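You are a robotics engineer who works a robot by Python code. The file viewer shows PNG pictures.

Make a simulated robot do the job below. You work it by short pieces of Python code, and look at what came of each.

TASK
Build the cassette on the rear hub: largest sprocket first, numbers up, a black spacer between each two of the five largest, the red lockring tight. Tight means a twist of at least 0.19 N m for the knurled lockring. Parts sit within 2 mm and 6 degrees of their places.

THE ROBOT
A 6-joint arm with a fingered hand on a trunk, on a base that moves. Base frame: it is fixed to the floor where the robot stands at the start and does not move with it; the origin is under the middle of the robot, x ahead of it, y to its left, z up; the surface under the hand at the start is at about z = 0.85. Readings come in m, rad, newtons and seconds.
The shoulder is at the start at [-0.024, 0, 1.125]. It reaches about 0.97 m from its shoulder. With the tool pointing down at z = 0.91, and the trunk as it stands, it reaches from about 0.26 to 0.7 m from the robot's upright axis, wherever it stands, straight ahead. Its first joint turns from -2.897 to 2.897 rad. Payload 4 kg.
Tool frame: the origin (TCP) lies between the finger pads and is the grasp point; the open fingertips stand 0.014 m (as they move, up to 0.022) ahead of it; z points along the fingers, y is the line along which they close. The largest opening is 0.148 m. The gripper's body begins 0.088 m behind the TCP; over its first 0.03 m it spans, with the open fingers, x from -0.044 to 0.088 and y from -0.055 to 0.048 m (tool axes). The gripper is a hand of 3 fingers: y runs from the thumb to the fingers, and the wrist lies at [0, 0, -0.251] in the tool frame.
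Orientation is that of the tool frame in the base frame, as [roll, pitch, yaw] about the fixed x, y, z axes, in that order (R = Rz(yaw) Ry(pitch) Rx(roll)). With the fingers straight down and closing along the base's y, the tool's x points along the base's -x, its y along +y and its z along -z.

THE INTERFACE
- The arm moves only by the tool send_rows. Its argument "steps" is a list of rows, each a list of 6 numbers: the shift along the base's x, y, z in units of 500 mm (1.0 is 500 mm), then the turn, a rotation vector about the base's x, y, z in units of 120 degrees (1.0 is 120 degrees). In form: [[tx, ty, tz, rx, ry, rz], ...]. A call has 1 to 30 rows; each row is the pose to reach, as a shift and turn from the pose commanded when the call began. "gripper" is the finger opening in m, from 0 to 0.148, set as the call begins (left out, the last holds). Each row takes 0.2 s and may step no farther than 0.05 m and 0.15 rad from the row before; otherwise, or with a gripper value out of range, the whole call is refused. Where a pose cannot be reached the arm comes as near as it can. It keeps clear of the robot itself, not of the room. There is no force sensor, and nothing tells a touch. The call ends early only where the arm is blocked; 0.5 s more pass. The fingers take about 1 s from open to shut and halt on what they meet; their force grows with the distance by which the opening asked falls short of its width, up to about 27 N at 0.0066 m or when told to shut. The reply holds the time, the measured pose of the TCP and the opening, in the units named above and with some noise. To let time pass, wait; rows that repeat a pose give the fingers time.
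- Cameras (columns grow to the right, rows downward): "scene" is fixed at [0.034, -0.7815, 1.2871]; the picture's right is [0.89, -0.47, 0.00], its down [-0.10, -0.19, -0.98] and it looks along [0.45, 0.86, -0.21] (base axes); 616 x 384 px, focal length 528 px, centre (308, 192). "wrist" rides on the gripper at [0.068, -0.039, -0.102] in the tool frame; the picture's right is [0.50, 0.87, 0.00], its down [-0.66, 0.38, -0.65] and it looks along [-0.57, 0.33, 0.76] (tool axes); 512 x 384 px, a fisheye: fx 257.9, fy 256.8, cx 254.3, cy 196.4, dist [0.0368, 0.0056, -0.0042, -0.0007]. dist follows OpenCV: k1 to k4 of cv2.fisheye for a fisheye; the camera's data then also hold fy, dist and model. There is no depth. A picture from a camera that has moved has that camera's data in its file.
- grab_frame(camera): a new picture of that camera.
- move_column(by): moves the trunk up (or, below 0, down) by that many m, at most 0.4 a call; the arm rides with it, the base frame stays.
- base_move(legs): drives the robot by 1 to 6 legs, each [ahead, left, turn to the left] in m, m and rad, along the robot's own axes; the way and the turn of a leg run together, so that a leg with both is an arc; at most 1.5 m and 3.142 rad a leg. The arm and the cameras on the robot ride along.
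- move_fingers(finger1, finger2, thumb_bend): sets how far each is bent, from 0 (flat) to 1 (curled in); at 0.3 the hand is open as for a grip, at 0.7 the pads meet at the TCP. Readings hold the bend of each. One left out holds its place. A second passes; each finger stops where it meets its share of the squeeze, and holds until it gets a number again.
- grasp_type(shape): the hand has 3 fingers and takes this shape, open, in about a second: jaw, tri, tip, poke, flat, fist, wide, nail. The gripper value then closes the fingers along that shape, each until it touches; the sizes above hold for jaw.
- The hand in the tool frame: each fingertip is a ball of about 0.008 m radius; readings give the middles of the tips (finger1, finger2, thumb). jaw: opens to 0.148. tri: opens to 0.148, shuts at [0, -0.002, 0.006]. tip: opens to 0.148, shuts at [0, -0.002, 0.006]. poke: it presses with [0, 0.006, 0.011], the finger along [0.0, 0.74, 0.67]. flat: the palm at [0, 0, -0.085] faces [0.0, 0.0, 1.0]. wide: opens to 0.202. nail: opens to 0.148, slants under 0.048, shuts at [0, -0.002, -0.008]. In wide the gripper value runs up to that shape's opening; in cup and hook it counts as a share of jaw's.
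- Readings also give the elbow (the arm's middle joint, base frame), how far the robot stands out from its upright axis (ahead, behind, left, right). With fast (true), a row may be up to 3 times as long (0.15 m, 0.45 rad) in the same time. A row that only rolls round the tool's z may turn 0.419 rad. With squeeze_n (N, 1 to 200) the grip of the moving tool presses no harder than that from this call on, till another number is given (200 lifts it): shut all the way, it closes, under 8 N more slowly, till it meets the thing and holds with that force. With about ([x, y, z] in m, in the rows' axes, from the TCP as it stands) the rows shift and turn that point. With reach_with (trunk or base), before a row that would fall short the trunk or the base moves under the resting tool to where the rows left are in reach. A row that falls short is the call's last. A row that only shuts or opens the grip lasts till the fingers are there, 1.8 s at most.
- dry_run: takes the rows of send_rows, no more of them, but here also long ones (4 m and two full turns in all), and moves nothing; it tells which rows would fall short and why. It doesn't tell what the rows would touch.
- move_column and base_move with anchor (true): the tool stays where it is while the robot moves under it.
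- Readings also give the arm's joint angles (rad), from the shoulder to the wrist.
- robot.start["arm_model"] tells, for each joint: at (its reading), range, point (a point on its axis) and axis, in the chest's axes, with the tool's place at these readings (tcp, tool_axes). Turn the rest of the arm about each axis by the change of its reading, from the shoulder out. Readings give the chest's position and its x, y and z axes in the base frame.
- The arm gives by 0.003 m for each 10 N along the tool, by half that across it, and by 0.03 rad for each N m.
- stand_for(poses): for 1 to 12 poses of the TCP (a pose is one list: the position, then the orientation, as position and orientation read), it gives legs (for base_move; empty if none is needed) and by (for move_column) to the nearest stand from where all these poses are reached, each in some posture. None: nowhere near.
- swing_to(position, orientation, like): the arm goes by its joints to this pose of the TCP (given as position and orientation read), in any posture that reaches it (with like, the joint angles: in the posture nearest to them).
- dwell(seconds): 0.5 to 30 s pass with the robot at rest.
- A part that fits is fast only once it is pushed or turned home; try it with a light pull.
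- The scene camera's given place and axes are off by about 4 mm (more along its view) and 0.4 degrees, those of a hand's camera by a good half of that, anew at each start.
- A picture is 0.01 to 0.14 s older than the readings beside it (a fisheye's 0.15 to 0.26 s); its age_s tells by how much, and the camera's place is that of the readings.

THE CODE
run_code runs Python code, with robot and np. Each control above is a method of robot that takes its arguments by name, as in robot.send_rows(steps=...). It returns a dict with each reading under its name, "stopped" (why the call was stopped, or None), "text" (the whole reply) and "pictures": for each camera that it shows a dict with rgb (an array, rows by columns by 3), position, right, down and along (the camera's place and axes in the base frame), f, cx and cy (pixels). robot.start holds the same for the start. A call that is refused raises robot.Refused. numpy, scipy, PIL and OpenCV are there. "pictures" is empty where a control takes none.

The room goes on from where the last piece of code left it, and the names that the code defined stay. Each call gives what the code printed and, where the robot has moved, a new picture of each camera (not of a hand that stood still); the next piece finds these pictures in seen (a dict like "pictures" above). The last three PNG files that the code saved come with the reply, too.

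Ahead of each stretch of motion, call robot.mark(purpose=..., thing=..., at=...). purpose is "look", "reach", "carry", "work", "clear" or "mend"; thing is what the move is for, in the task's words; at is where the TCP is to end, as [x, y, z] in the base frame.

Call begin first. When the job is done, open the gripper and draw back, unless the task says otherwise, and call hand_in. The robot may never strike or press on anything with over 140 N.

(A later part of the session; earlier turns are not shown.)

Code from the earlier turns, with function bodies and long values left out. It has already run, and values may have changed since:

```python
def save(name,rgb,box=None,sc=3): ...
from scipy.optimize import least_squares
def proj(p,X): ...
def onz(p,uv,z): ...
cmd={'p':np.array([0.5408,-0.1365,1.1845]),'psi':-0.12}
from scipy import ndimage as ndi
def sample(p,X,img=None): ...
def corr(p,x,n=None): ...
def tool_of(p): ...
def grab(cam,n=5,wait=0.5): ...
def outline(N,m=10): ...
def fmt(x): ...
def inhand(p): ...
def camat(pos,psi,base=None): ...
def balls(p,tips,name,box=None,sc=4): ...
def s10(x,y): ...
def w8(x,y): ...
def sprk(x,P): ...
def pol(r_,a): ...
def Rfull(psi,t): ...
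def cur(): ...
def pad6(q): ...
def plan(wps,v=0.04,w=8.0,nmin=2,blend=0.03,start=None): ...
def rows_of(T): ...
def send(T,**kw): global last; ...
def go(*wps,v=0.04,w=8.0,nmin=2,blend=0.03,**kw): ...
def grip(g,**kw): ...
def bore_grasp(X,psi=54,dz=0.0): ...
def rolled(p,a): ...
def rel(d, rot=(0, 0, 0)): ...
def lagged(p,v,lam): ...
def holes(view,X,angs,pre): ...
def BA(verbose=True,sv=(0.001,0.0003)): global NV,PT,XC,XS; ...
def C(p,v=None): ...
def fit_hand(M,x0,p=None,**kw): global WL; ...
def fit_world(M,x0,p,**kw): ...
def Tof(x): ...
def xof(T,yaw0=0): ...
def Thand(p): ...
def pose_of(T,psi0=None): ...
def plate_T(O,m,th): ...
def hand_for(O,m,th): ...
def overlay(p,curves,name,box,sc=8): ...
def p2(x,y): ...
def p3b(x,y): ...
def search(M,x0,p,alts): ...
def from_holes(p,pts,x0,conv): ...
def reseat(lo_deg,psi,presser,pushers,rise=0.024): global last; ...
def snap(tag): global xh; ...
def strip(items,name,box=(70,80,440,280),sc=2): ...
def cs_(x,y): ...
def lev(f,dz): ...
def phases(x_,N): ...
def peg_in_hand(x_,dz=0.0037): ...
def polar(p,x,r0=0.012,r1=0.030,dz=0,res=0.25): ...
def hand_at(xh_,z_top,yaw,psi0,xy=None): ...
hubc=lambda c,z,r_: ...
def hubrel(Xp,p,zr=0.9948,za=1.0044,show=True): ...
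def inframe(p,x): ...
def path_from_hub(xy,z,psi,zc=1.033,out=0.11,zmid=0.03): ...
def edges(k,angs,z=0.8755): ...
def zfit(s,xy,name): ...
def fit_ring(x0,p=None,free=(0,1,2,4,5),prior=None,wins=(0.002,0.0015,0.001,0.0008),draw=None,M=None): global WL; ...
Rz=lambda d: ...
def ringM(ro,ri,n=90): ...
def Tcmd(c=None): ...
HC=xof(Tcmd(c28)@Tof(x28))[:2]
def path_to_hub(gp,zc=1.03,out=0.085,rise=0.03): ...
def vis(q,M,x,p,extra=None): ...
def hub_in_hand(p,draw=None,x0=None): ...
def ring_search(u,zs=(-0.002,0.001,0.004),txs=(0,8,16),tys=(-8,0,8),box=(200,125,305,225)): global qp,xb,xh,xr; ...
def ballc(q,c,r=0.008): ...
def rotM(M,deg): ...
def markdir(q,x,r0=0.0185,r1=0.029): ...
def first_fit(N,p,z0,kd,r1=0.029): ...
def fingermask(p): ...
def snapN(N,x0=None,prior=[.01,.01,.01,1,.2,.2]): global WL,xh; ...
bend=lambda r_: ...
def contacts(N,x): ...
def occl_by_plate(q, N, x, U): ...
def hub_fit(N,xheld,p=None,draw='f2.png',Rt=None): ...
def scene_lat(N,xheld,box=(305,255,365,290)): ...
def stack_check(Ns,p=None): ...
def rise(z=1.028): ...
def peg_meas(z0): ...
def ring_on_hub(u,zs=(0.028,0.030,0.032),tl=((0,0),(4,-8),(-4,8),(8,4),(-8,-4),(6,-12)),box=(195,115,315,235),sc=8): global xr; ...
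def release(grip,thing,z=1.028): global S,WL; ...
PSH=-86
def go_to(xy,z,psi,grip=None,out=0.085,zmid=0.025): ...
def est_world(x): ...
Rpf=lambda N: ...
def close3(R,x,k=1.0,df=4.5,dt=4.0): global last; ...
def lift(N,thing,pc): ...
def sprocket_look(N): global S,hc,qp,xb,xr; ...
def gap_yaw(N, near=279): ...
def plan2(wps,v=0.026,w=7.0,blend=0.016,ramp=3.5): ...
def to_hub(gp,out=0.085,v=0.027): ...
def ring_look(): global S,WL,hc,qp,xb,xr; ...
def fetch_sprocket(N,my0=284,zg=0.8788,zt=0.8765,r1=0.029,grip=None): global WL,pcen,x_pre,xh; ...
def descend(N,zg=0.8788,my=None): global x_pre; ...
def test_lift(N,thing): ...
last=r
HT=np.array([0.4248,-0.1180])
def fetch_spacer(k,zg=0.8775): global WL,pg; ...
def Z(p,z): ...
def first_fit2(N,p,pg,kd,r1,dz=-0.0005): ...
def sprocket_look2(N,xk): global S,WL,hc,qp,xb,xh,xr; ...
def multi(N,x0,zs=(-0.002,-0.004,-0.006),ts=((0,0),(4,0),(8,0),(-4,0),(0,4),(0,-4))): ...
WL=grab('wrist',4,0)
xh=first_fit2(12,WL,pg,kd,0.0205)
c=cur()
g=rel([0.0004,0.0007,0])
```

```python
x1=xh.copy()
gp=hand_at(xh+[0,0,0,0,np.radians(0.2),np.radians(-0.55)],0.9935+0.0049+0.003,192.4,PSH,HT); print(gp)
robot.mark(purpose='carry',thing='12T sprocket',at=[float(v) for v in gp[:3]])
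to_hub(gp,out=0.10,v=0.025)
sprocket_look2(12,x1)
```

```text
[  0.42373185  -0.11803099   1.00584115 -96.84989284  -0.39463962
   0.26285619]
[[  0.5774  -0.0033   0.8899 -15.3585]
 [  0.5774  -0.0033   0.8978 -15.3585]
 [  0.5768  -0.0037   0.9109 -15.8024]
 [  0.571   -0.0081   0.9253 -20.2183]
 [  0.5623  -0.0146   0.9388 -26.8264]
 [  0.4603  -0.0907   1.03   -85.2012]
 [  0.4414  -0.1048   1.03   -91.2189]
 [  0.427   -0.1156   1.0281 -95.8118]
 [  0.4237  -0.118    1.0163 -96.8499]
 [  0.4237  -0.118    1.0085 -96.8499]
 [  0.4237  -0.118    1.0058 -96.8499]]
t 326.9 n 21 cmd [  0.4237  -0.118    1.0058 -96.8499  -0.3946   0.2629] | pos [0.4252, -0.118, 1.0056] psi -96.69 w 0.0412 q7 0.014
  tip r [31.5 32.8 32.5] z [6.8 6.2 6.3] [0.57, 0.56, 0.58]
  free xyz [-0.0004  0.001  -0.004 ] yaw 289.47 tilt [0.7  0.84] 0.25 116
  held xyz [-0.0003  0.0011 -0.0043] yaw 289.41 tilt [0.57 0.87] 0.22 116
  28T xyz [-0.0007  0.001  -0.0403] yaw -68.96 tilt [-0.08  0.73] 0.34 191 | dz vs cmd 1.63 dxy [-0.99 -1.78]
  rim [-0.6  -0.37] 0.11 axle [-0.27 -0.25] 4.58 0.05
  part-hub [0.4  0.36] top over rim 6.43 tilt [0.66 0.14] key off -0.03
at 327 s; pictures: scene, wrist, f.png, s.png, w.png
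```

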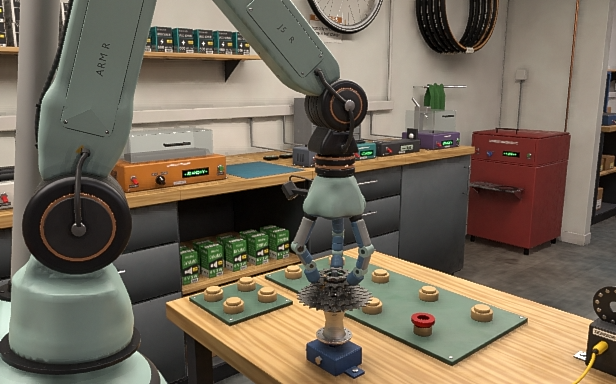

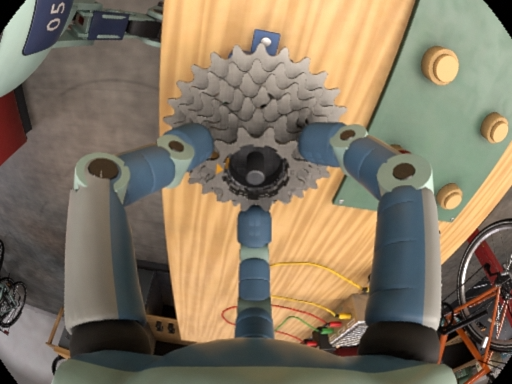

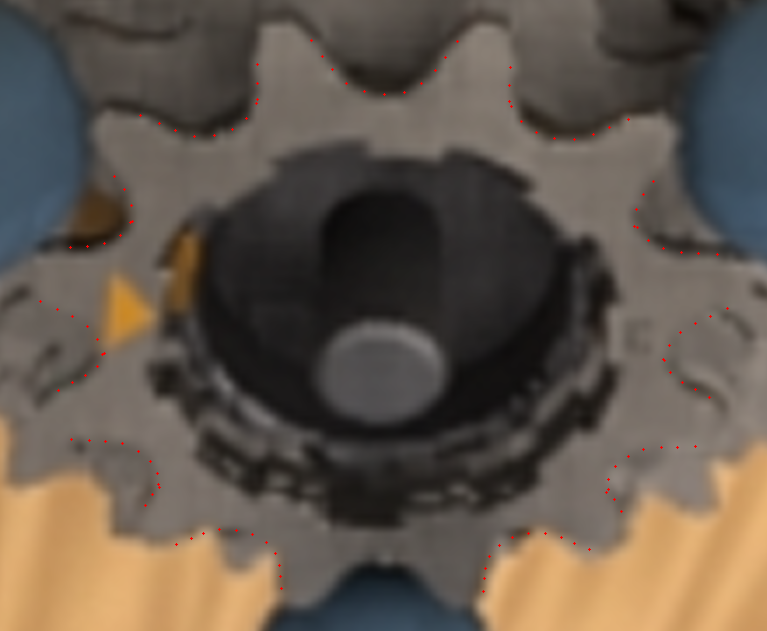

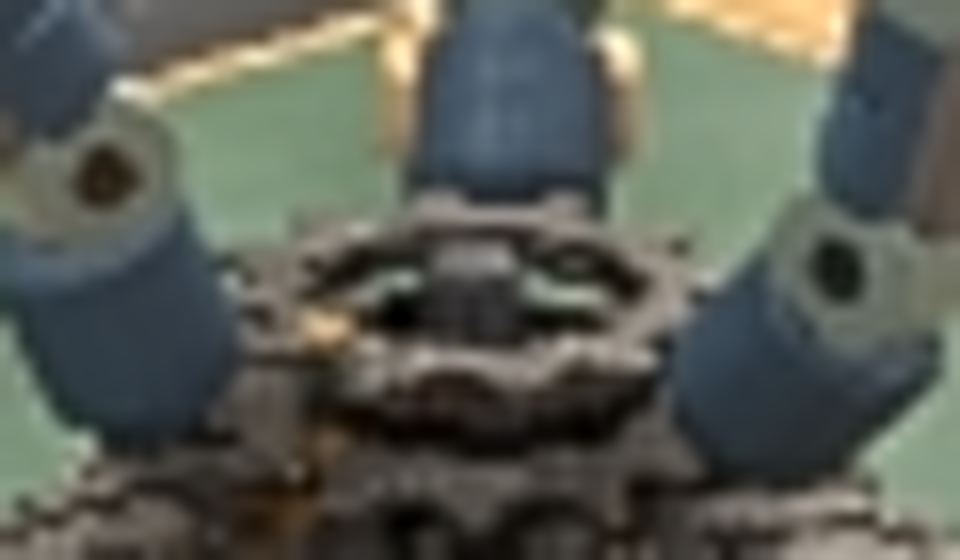

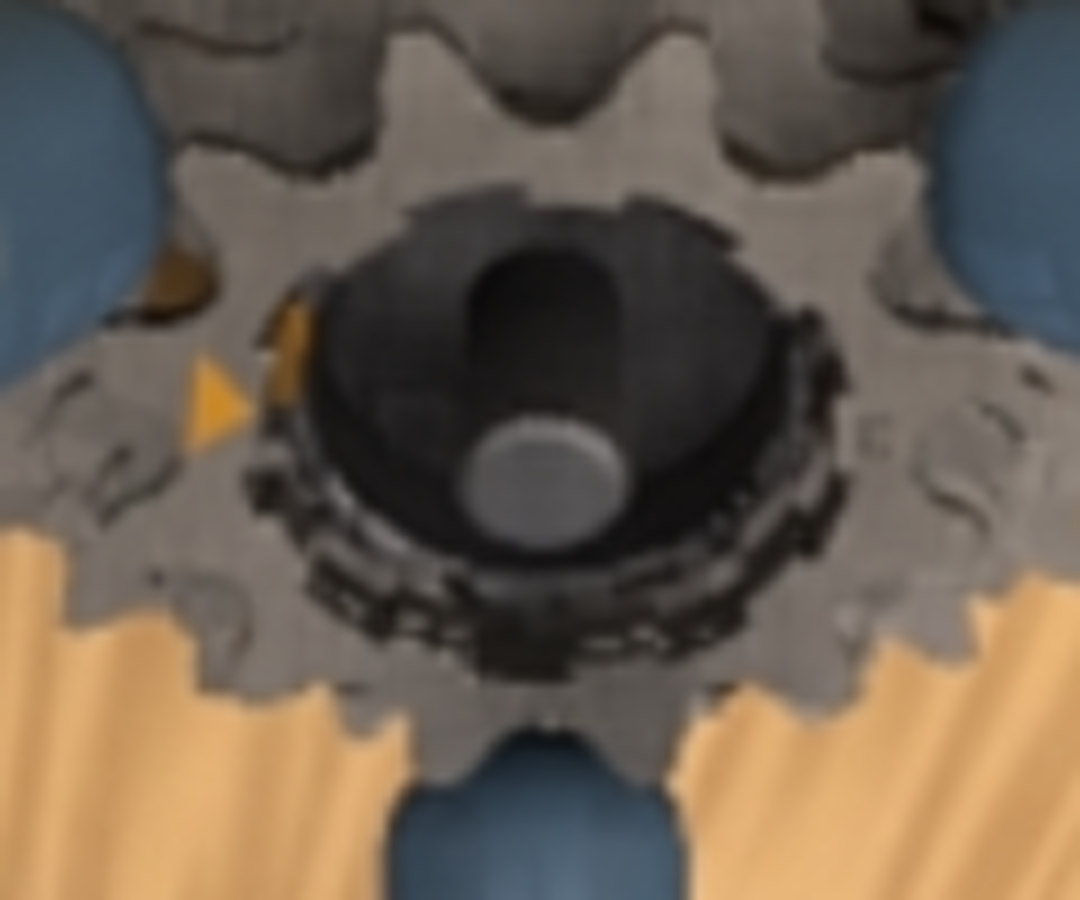

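```python
g=rel([-0.00035,-0.00055,0],(-0.3,0,0))
send([g,g+[0,0,-0.0005,0,0,0],g+[0,0,-0.001,0,0,0],g+[0,0,-0.001,0,0,0],g+[0,0,-0.001,0,0,0]])
sprocket_look2(12,xh)
```

```text
t 328.0 n 5 cmd [  0.4232  -0.1176   1.0048 -96.851   -0.3589   0.5607] | pos [0.4243, -0.1181, 1.0043] psi -96.63 w 0.0412 q7 0.016
  tip r [31.5 32.8 32.5] z [6.8 6.2 6.3] [0.57, 0.56, 0.58]
  free xyz [-0.0003  0.001  -0.0039] yaw 289.33 tilt [1.05 0.27] 0.27 115
  held xyz [-0.0003  0.001  -0.0042] yaw 289.36 tilt [0.73 0.79] 0.25 114
  28T xyz [-0.0003  0.0018 -0.0394] yaw -68.94 tilt [0.08 0.68] 0.29 190 | dz vs cmd 1.5 dxy [-0.96 -1.64]
  rim [-0.36 -0.2 ] 0.1 axle [-0.07  0.02] 4.56 0.08
  part-hub [-0.15 -0.68] top over rim 5.62 tilt [0.65 0.12] key off -0.09
at 328 s; pictures: scene, wrist, f.png, s.png, w.png
```

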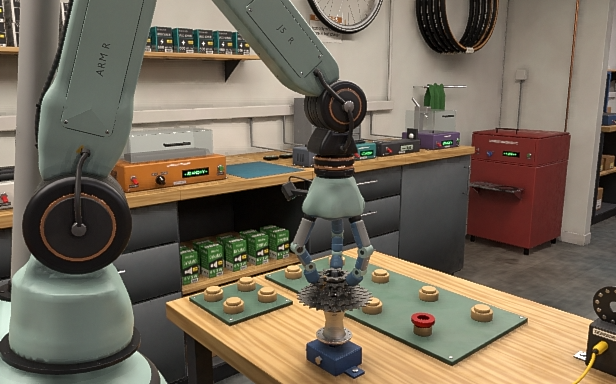

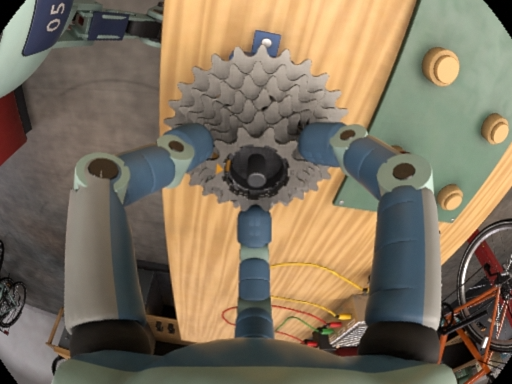

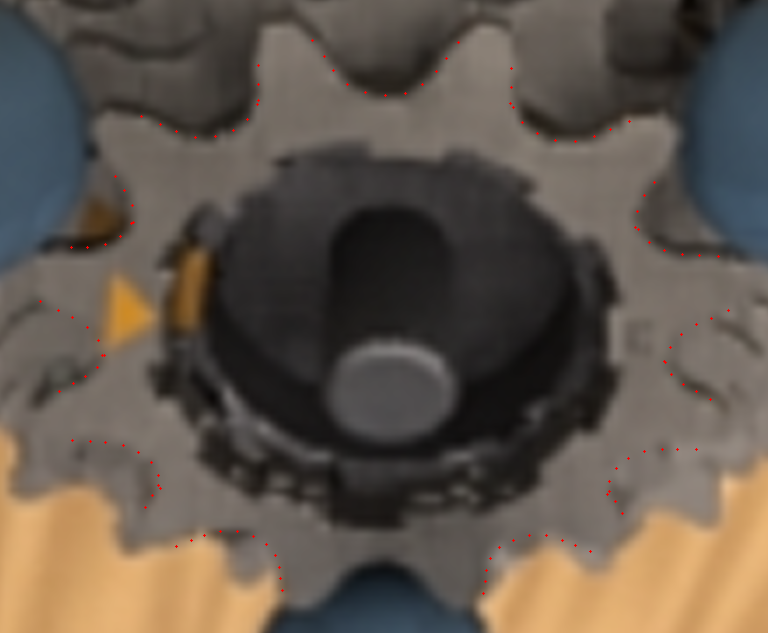

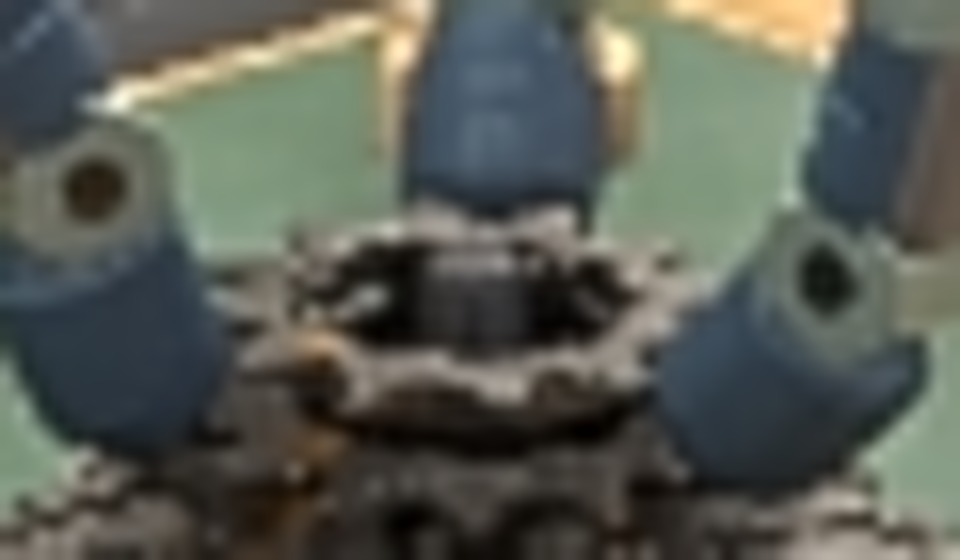

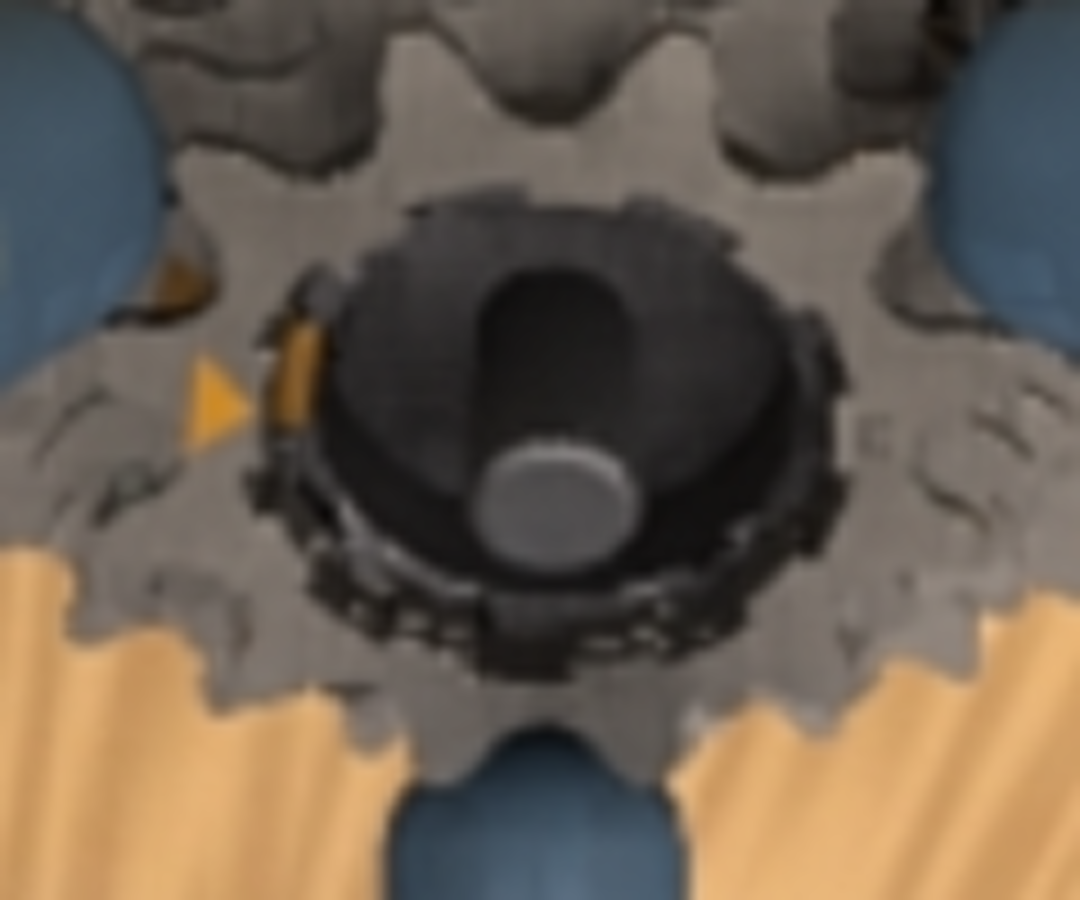

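```python
g=rel([0.00005,0.00015,0])
send([g+[0,0,-z,0,0,0] for z in (0.0005,0.001,0.0015,0.002,0.0024,0.0024,0.0024)])
sprocket_look2(12,xh)
```

```text
t 329.9 n 7 cmd [  0.4234  -0.1177   1.0024 -96.851   -0.3589   0.5607] | pos [0.425, -0.1183, 1.0037] psi -96.63 w 0.0412 q7 0.017
  tip r [32.3 30.3 32.5] z [6.3 4.  6.3] [0.57, 0.58, 0.57]
  free xyz [-0.0011  0.0009 -0.0064] yaw 288.83 tilt [ 0.63 -0.64] 0.2 106
  held xyz [-0.0037 -0.0009  0.0003] yaw 288.50 tilt [ 3.12 -0.64] 0.35 107
  28T xyz [-0.0008  0.0014 -0.0387] yaw -69.07 tilt [0.11 0.78] 0.29 196 | dz vs cmd -0.21 dxy [-1.39 -1.93]
  rim [-0.33 -0.01] 0.07 axle [-0.19  0.2 ] 4.59 0.09
  part-hub [-3.24 -2.31] top over rim 9.39 tilt [ 3.01 -1.42] key off -0.8
at 331 s; pictures: scene, wrist, f.png, s.png, w.png
```

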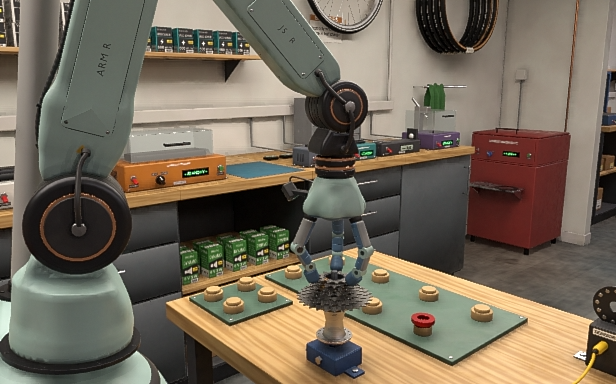

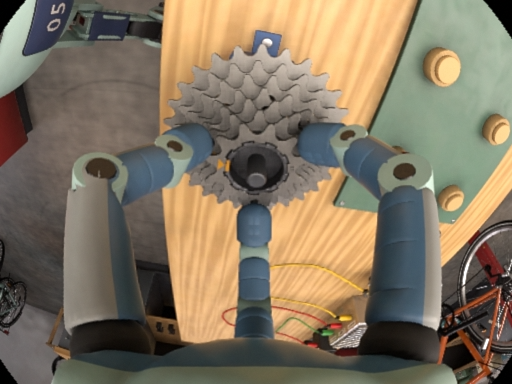

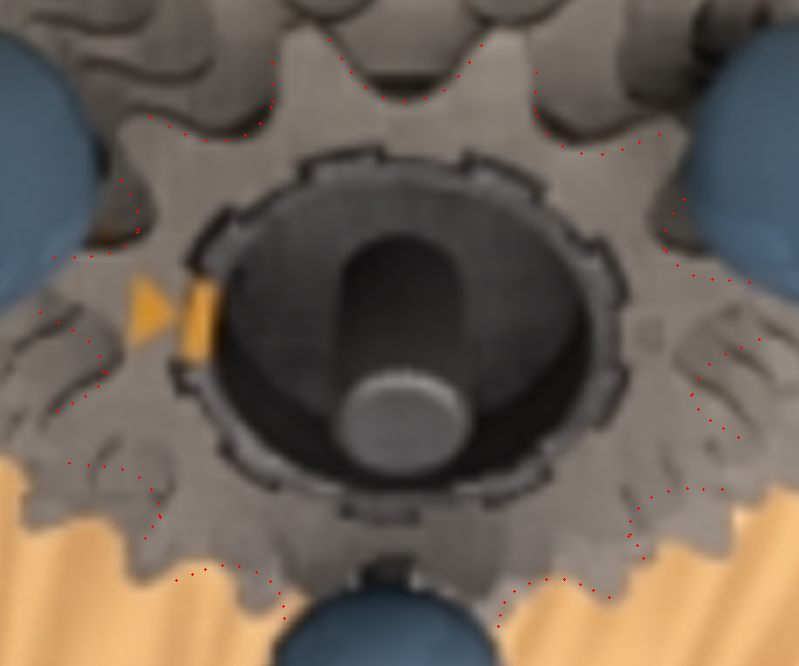

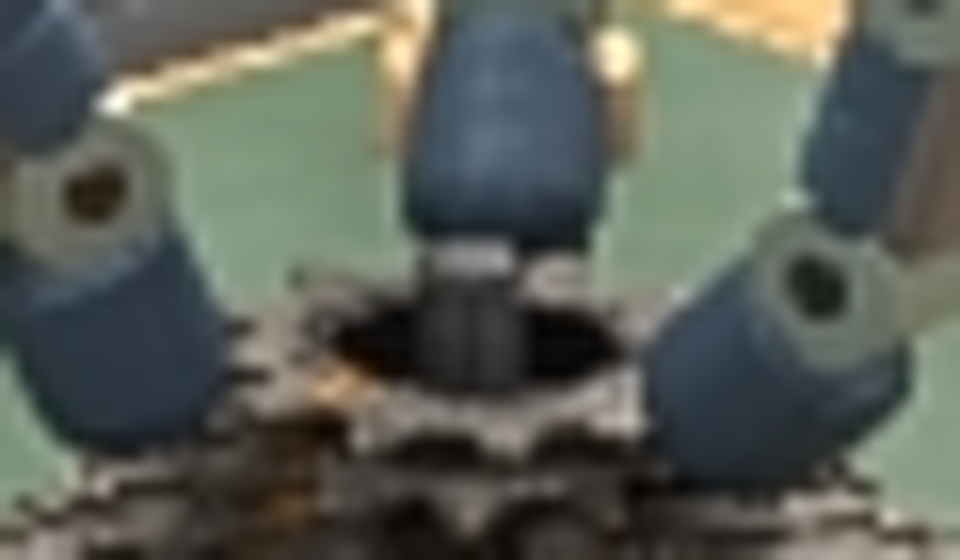

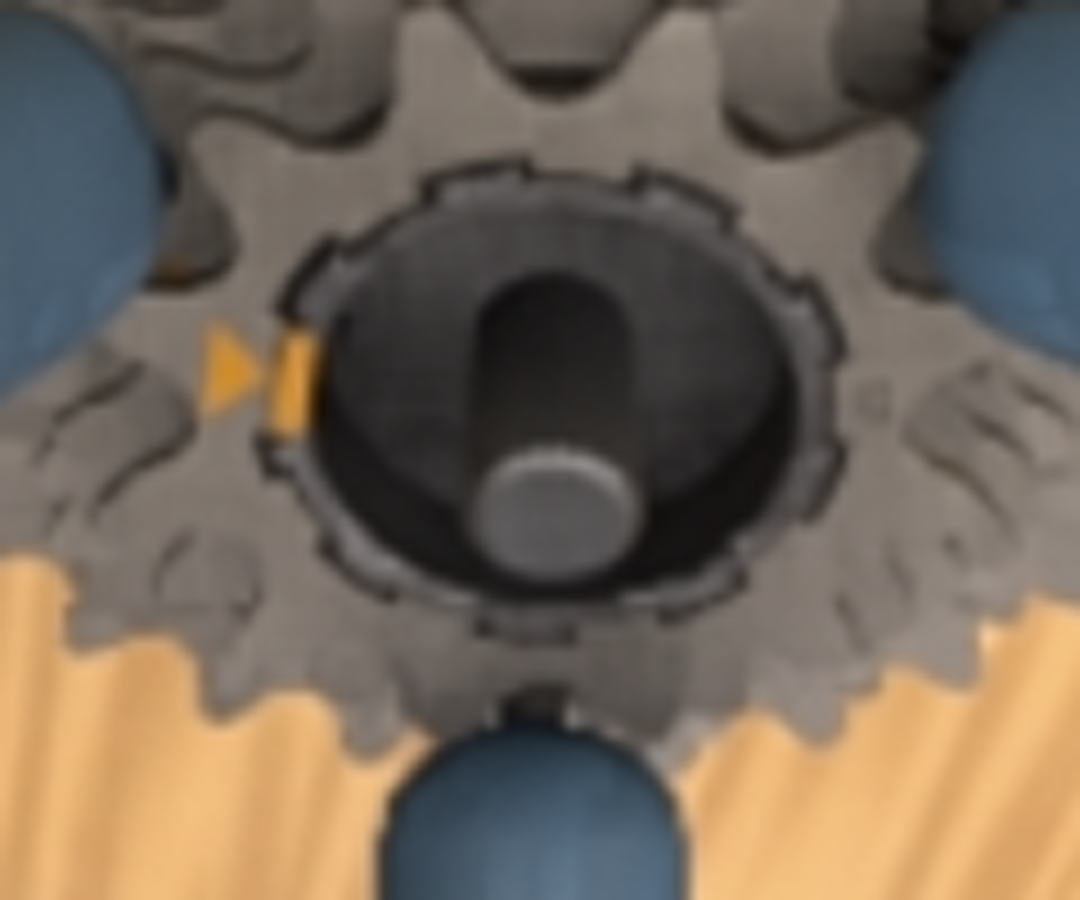

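```python
c=cur(); robot.mark(purpose='clear',thing='12T sprocket',at=[float(HC[0]),float(HC[1]),1.028])
send([c+[0,0,0.0012,0,0,0],c+[0,0,0.002,0,0,0]]+list(plan([np.r_[HC,1.028,c[3],0,0]],v=0.03,start=c+[0,0,0.002,0,0,0]))+[np.r_[HC,1.028,c[3],0,0]],gripper=0.062,squeeze_n=200)
WL=grab('wrist',6,0); save('w.png',WL['rgb'],(160,20,350,210),5)
S=grab('scene',8,0); save('s.png',S['rgb'],(290,255,380,320),12)
xb,qp=stack_check([(24,0.0049),(21,0.0098),(18,0.0147),(16,0.0196),(14,0.0245),(12,0.0295)])
```

```text
t 332.5 n 6 cmd [  0.4262  -0.1189   1.028  -96.851    0.       0.    ] | pos [0.4285, -0.1201, 1.0292] psi -96.75 w 0.062 q7 0.0
  tip r [39.2 39.3 39. ] z [6.5 5.7 6.6] [0.53, 0.53, 0.53]
  28T xyz [-0.0005 -0.002  -0.0637] yaw -69.03 tilt [-0.28  0.35] 0.22 239
   24 xyz [0.0001 0.0003 0.0046] yaw 289.24 tilt [ 0.59 -0.14] 0.18 205 key 192.39
   21 xyz [0.0005 0.0001 0.0084] yaw 288.87 tilt [0.13 0.19] 0.2 185 key 192.02
   18 xyz [-0.0004  0.0001  0.0154] yaw 288.87 tilt [ 0.37 -0.63] 0.28 181 key 192.02
   16 xyz [-0.0003  0.      0.0191] yaw 289.49 tilt [1.85 1.03] 0.33 163 key 192.64
   14 xyz [-0.0002 -0.0002  0.0252] yaw 288.45 tilt [-0.16 -0.59] 0.25 140 key 191.6
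   12 xyz [-0.0001 -0.0002  0.03  ] yaw 288.67 tilt [ 0.33 -0.12] 0.17 131 key 191.82
at 333 s; pictures: scene, wrist, w.png, s.png, f.png
```

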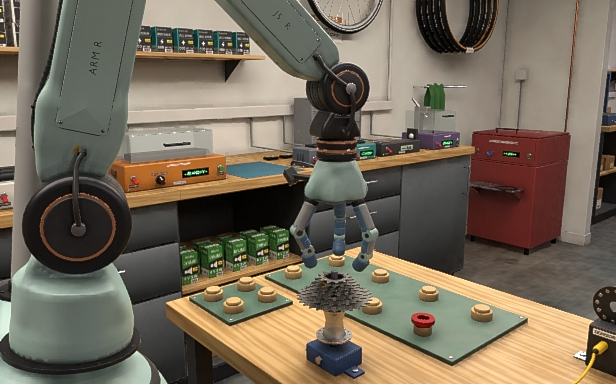

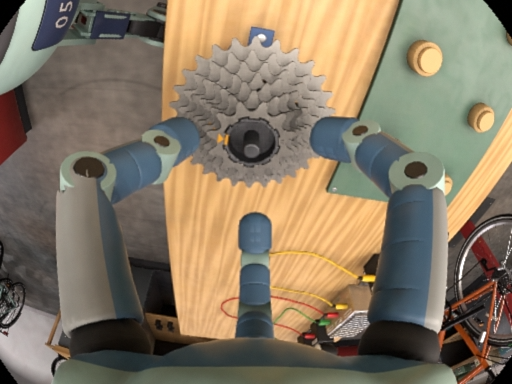

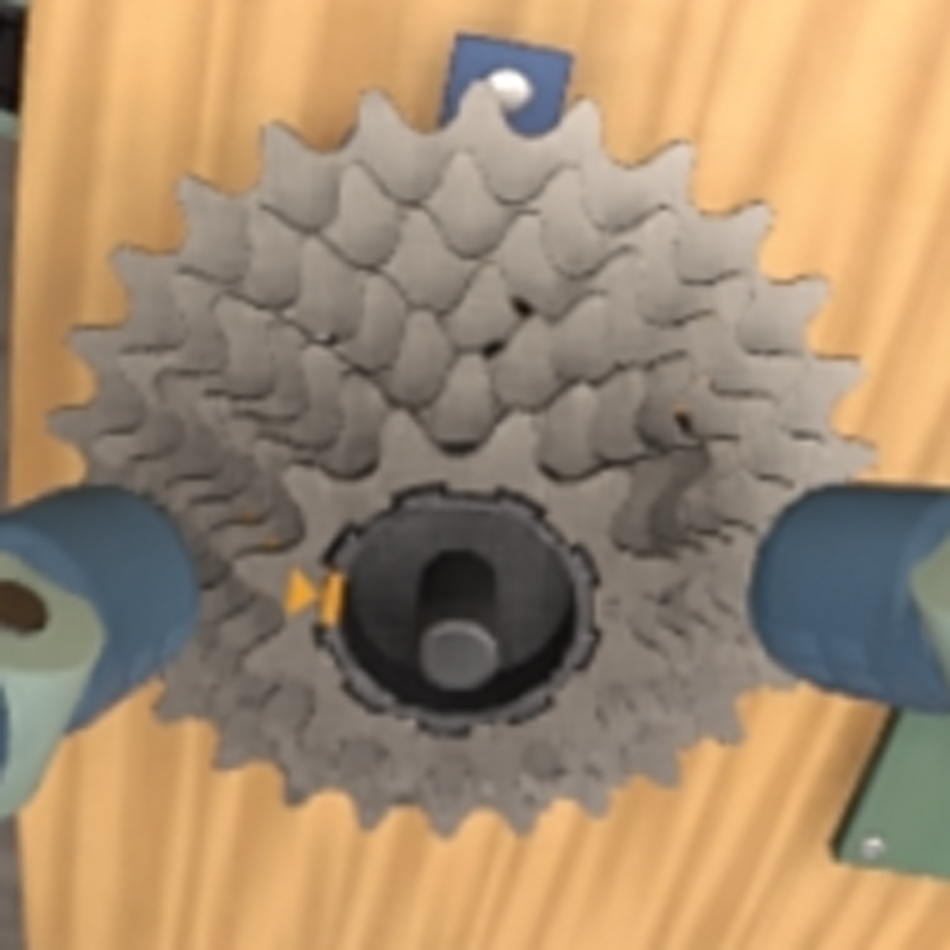

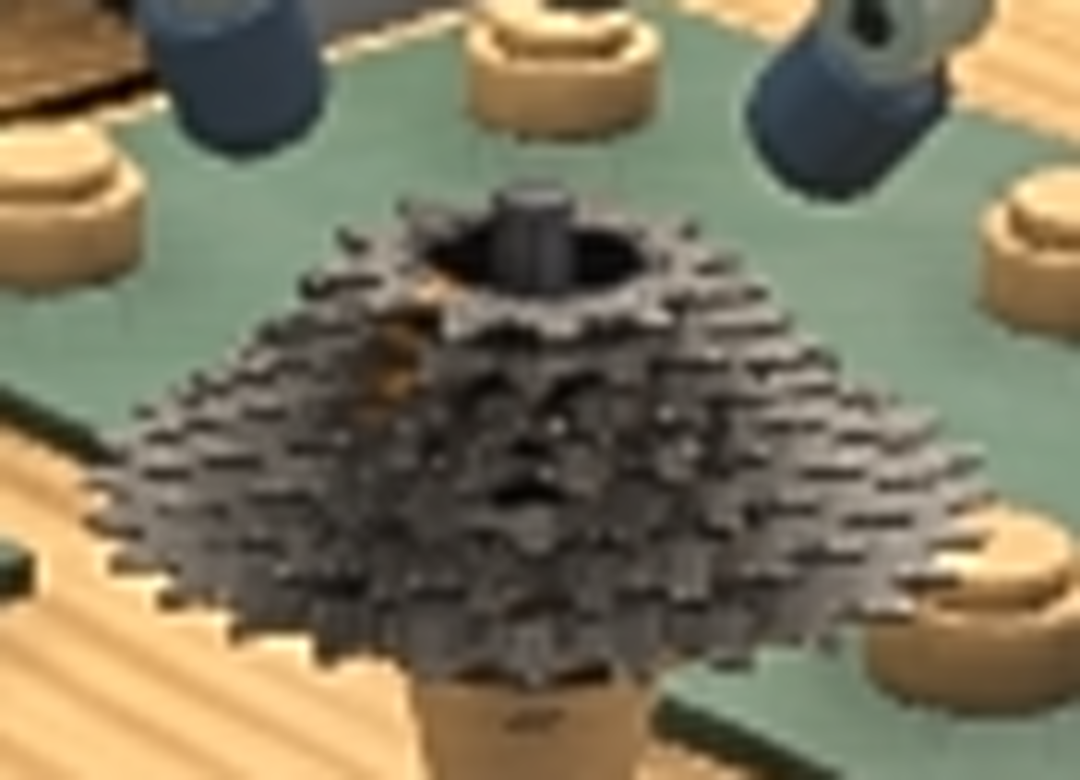

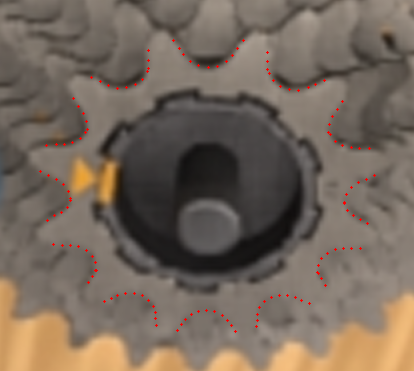

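```python
S=grab('scene',16,0); save('s.png',S['rgb'],(400,302,448,344),22)
XS_=corr(S,XS) if 'XS' in globals() else C(S)
for z in (0.860,0.870,0.875,0.880,0.884,0.888):
    print(z,proj(XS_,np.array([[0.605,-0.119,z]])).round(2))
print(robot.start.keys()); print(robot.start['arm_model']); print(last['joint angles'])
```

```text
0.86 [[422.08 332.01]]
0.87 [[422.31 326.73]]
0.875 [[422.43 324.08]]
0.88 [[422.54 321.42]]
0.884 [[422.63 319.29]]
0.888 [[422.73 317.16]]
dict_keys(['stopped', 'text', 't', 'position', 'orientation', 'width', 'shape', 'bend', 'fingertips', 'joint angles', 'elbow', 'trunk travel left (down, up)', 'robot x, y, heading', 'stands out', 'chest position', 'chest axes', 'pictures', 'arm_model'])
{'at': [0.12095, 0.1028, 0.0, 1.57673, 0.01658, 1.32977, -1.69471], 'range': [[-2.86234, 2.86234], [-1.46608, 2.05949], [0.0, 0.0], [0.03491, 2.56563], [-2.86234, 2.86234], [-2.00713, 2.00713], [-3.00197, 3.00197]], 'point': [[0.03, 0.0, -0.1675], [0.03, 0.0, 0.0], [0.0414, -0.0014, 0.1117], [0.1057, -0.0092, 0.3685], [0.2189, -0.023, 0.3943], [0.4508, -0.0512, 0.3688], [0.4601, -0.0512, 0.2994]], 'axis': [[0.0, 0.0, -1.0], [0.1207, 0.9927, 0.0], [0.0, 0.0, 0.0], [0.1207, 0.9927, 0.0], [0.9868, -0.12, -0.1086], [0.1225, 0.9923, 0.0165], [0.1327, 0.0001, -0.9912]], 'slides': [False, False, False, False, False, False, False], 'tcp': [0.4841, -0.0512, 0.1203], 'tool_axes': [[-0.9912, 0.0, -0.1327], [0.0, 1.0, 0.0001], [0.1327, 0.0001, -0.9912]]}
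[0.103, -0.023, 0.0, 2.234, 0.019, 0.796, 0.0]
at 333 s; pictures: s.png
```

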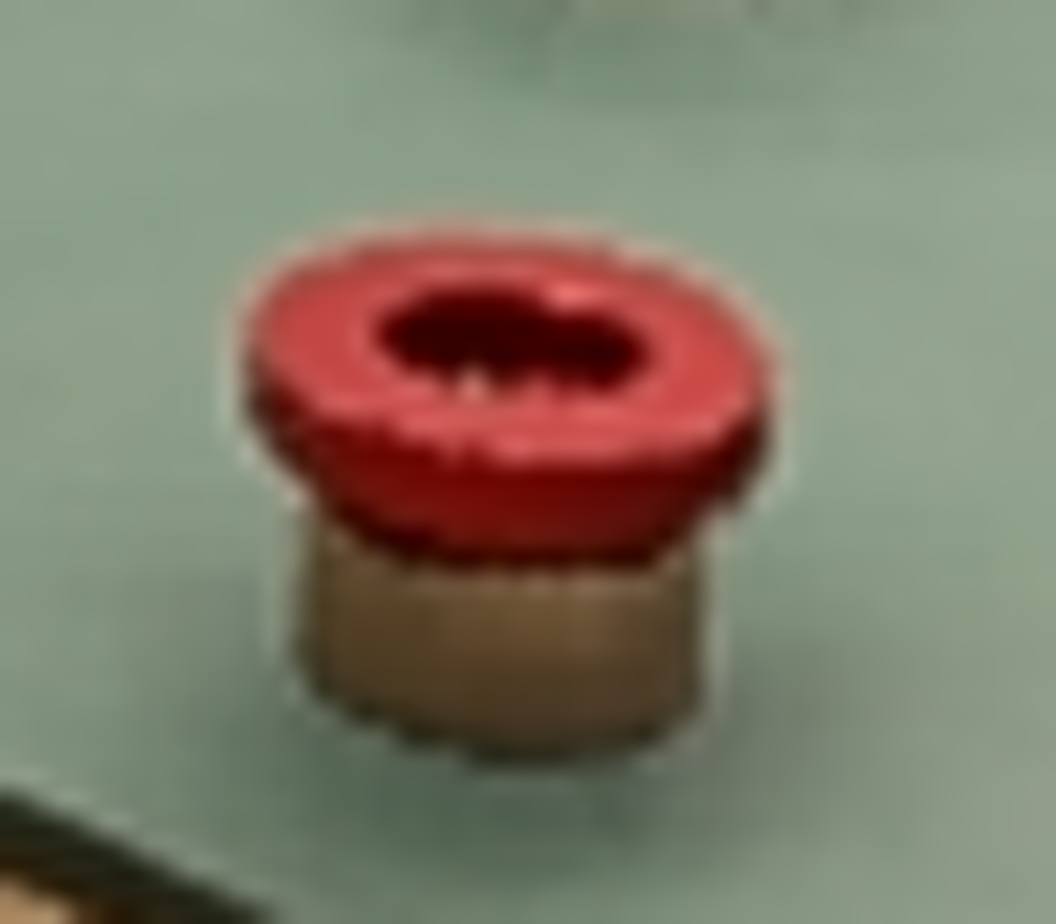

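```python
robot.mark(purpose='reach',thing='red lockring',at=[0.605,-0.119,0.893])
c=cur(); ps=5
wp=[np.r_[HC+[0.105,0],1.028,c[3]+(ps-c[3])*0.45,0,0], np.r_[0.605,-0.119,0.938,ps-4,0,0], np.r_[0.605,-0.119,0.912,ps,0,0]]
T=plan(wp,v=0.04,w=8.3,blend=0.022); print(T[:,:4].round(3))
send(list(T)+[T[-1],T[-1]],gripper=0.060,squeeze_n=200)
WL=grab('wrist',6,0); save('w.png',WL['rgb'],(195,95,315,205),9)
S=grab('scene',8,0); save('s.png',S['rgb'],(385,270,465,345),12)
```

```text
[[  0.431  -0.119   1.028 -94.693]
 [  0.446  -0.119   1.028 -88.217]
 [  0.464  -0.119   1.028 -80.447]
 [  0.482  -0.119   1.028 -72.677]
 [  0.499  -0.119   1.028 -64.907]
 [  0.517  -0.119   1.028 -57.137]
 [  0.533  -0.119   1.024 -49.366]
 [  0.545  -0.119   1.012 -41.596]
 [  0.556  -0.119   0.998 -33.826]
 [  0.567  -0.119   0.985 -26.056]
 [  0.578  -0.119   0.971 -18.286]
 [  0.589  -0.119   0.958 -10.516]
 [  0.6    -0.119   0.944  -2.745]
 [  0.605  -0.119   0.922   3.4  ]
 [  0.605  -0.119   0.912   5.   ]]
t 336.0 n 17 cmd [ 0.605 -0.119  0.912  5.     0.     0.   ] | pos [0.6071, -0.1195, 0.9122] psi 4.79 w 0.0601 q7 -1.731
  tip r [36.8 37.8 38.6] z [5.6 6.  6.4] [0.54, 0.54, 0.54]
at 336 s; pictures: scene, wrist, w.png, s.png
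```

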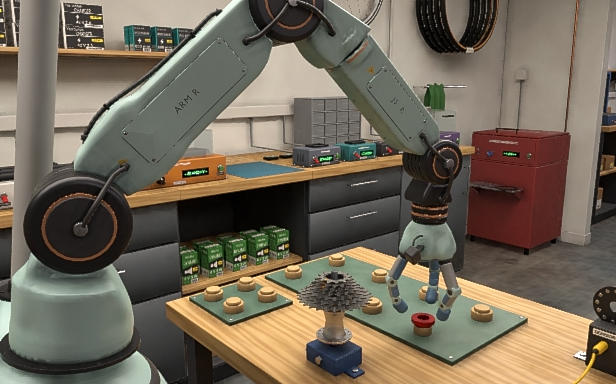

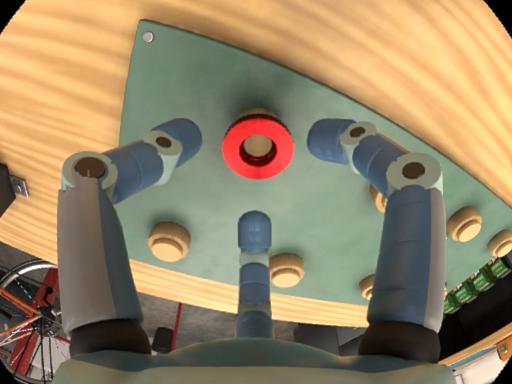

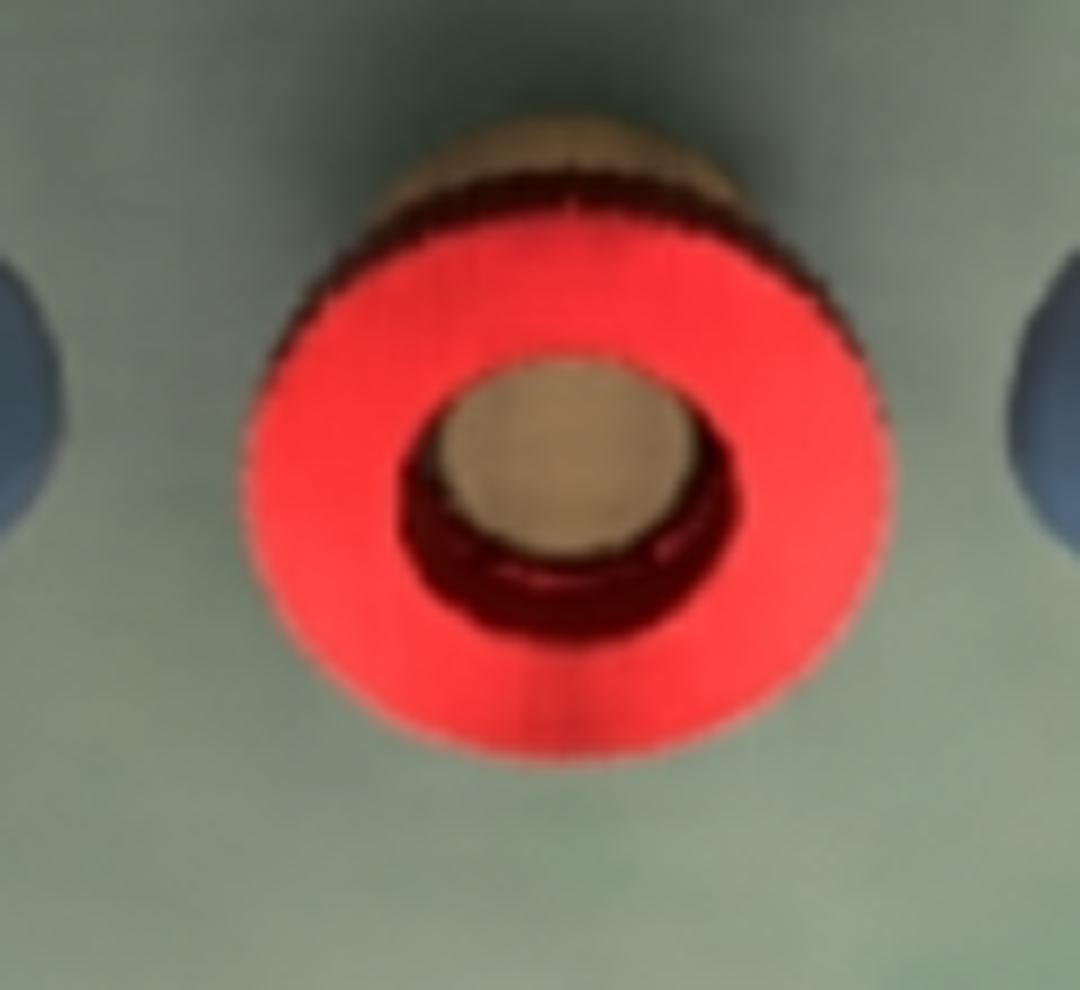

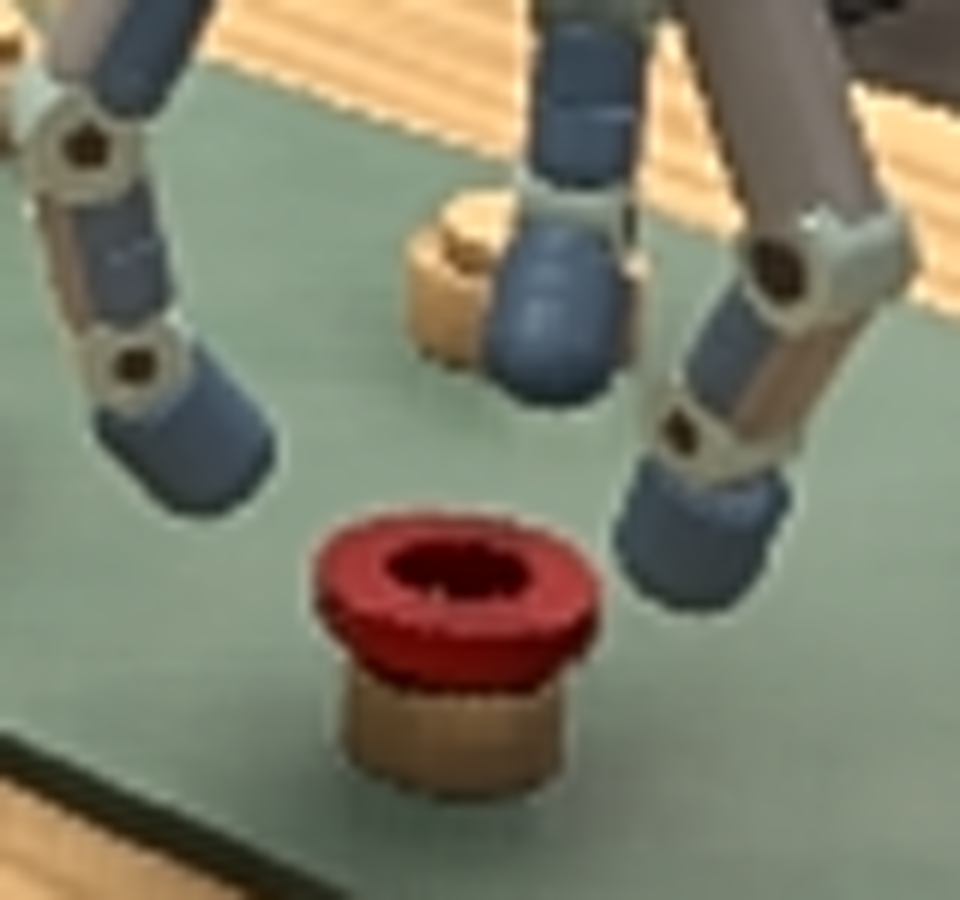

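```python
q=inhand(WL)
def ring_edges(q,c,z,r,angs,win=0.002,sign=-1,key=None):
    img=q['rgb'].astype(np.float32); key=(lambda v:v[...,0]-0.5*v[...,1]-0.5*v[...,2]) if key is None else key
    t=np.linspace(-win,win,41); a=np.radians(angs); d=np.c_[np.cos(a),np.sin(a),0*a]
    X=np.r_[c[:2],z]+d[:,None]*(r+t)[None,:,None]; v=key(sample(q,X,img)); g=sign*ndi.gaussian_filter1d(v,1.5,axis=1,order=1,mode='nearest')
    k=np.clip(g.argmax(1),1,39); j=np.arange(len(k)); g0,g1,g2=g[j,k-1],g[j,k],g[j,k+1]
    tt=t[k]+np.clip(.5*(g0-g2)/(g0-2*g1+g2-1e-9),-1,1)*(t[1]-t[0])
    return proj(q,np.r_[c[:2],z]+d*(r+tt)[:,None]),g1
def circ_from(q,E,z):
    P=onz(q,E,z)[:,:2]; f=least_squares(lambda v:np.hypot(*(P-v[:2]).T)-v[2],[*P.mean(0),0.02],loss='cauchy',f_scale=0.0002); return f.x,np.median(abs(f.fun))
z=-0.024; c=onz(q,np.array([257.7,148.]),z)
A=np.arange(0,360,4.)
Eo,_=ring_edges(q,c,z,0.021,A,0.003); v,e=circ_from(q,Eo,z); Eo,_=ring_edges(q,v,z,v[2],A,0.0015); Ei,_=ring_edges(q,v,z,0.011,A,0.002,+1)
for z in (-0.022,-0.024,-0.026,-0.028):
    v,e=circ_from(q,Eo,z); vi,ei=circ_from(q,Ei,z); print(z,(v*1e3).round(2),round(e*1e3,2),(vi*1e3).round(2),round(ei*1e3,2),'world',est_world(np.r_[v[:2],z,0,0,0]).round(4), 'scene px',proj(XS_,est_world(np.r_[v[:2],z,0,0,0])[None]).round(2))
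z=-0.024; v,e=circ_from(q,Eo,z)
Eb,_=ring_edges(q,v,z-0.005,v[2],np.arange(180,241,3.),0.0015,+1,key=lambda v:v.sum(-1))
for th in (0.004,0.005,0.006,0.007):
    P=onz(q,Eb,z-th)[:,:2]; print(th,(np.median(np.hypot(*(P-v[:2]).T))-v[2])*1e3)
```

```text
-0.022 [-4.09  0.38 19.86] 0.06 [-4.03  0.31 10.38] 0.07 world [ 0.6023 -0.1193  0.89  ] scene px [[421.66 316.51]]
-0.024 [-3.07  1.01 20.18] 0.06 [-3.01  0.93 10.55] 0.07 world [ 0.6032 -0.1186  0.8879] scene px [[421.78 317.31]]
-0.026 [-2.05  1.63 20.5 ] 0.06 [-1.99  1.56 10.72] 0.07 world [ 0.6042 -0.1179  0.8859] scene px [[421.91 318.11]]
-0.028 [-1.03  2.26 20.83] 0.06 [-0.97  2.18 10.89] 0.08 world [ 0.6052 -0.1172  0.8839] scene px [[422.03 318.9 ]]
0.004 1.017340293045378
0.005 0.6106202434192597
0.006 0.2352715981295342
0.007 -0.1707847248754446
at 336 s; pictures: none, as the robot has not moved
```

```python
RL=0.0202; RLI=0.01055
def lock_fit(z0,c0=None,p=None,show=True,angs=None):
    # centre and height of the lockring's top face in the hand, from its outer and inner edge
    p=WL if p is None else p; q=inhand(p)
    im=p['rgb'].astype(np.float32); red=(im[...,0]>110)&(im[...,0]>2.0*im[...,1])&(im[...,0]>2.0*im[...,2])
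    red=ndi.binary_fill_holes(ndi.binary_closing(red,iterations=2)); lab,n=ndi.label(red); k=1+np.argmax(ndi.sum(red,lab,range(1,n+1))); yy,xx=np.nonzero(lab==k)
    c=onz(q,np.array([xx.mean(),yy.mean()]),z0) if c0 is None else np.array(c0)
    A=np.arange(0,360,3.) if angs is None else angs; z=z0; m=fingermask(p)
    for win in (0.003,0.0015,0.001):
        Eo,go_=ring_edges(q,c,z,RL,A,win); Ei,gi=ring_edges(q,c,z,RLI,A,win,+1)
        U=np.round(Eo).astype(int); ok=~m[U[:,1],U[:,0]]; Eo=Eo[ok]
        def res(v): return np.r_[np.hypot(*(onz(q,Eo,v[2])[:,:2]-v[:2]).T)-RL,0.7*(np.hypot(*(onz(q,Ei,v[2])[:,:2]-v[:2]).T)-RLI)]*1e3
        f=least_squares(res,np.r_[c[:2],z],loss='cauchy',f_scale=0.15,x_scale=0.001); c=f.x; z=f.x[2]
    def res2(v):
        qq=inframe(q,np.r_[v[:3],0,v[3:]]); return np.r_[np.hypot(*onz(qq,Eo,0)[:,:2].T)-RL,0.7*(np.hypot(*onz(qq,Ei,0)[:,:2].T)-RLI)]*1e3
    f2=least_squares(res2,np.r_[f.x,0,0],loss='cauchy',f_scale=0.15,x_scale=[.001,.001,.001,.02,.02])
    if show: print('  lockring',(f.x*1e3).round(2),round(np.median(abs(f.fun)),3),'| free',(f2.x[:3]*1e3).round(2),np.degrees(f2.x[3:]).round(2),round(np.median(abs(f2.fun)),3))
    return np.r_[f.x,0,0,0],np.r_[f2.x[:3],0,f2.x[3:]]
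xl,_=lock_fit(-0.024); w=est_world(xl); print(w)
g=np.r_[w[:2]-(Rz(cmd['psi'])@[0,0.0003,0])[:2],0.8928,cmd['psi'],0,0]
send([g+[0,0,dz,0,0,0] for dz in (0.013,0.006,0.002,0,0,0)],squeeze_n=8)
WL=grab('wrist',6,0); xl,_=lock_fit(-0.005); save('w.png',WL['rgb'],(170,100,340,260),6)
```

```text
lockring [ -3.02   1.   -24.06] 0.052 | free [ -3.14   0.95 -23.84] [-0.52  0.07] 0.049
[ 0.60327729 -0.11862663  0.88788536]
t 337.3 n 6 cmd [ 0.6033 -0.1189  0.8928  5.      0.      0.    ] | pos [0.6043, -0.1191, 0.8932] psi 4.79 w 0.0601 q7 -1.731
  tip r [36.8 37.8 38.6] z [5.6 6.  6.4] [0.54, 0.54, 0.54]
  lockring [-0.7   0.16 -4.57] 0.053 | free [-0.83  0.11 -4.37] [-0.47  0.03] 0.054
at 337 s; pictures: scene, wrist, w.png
```

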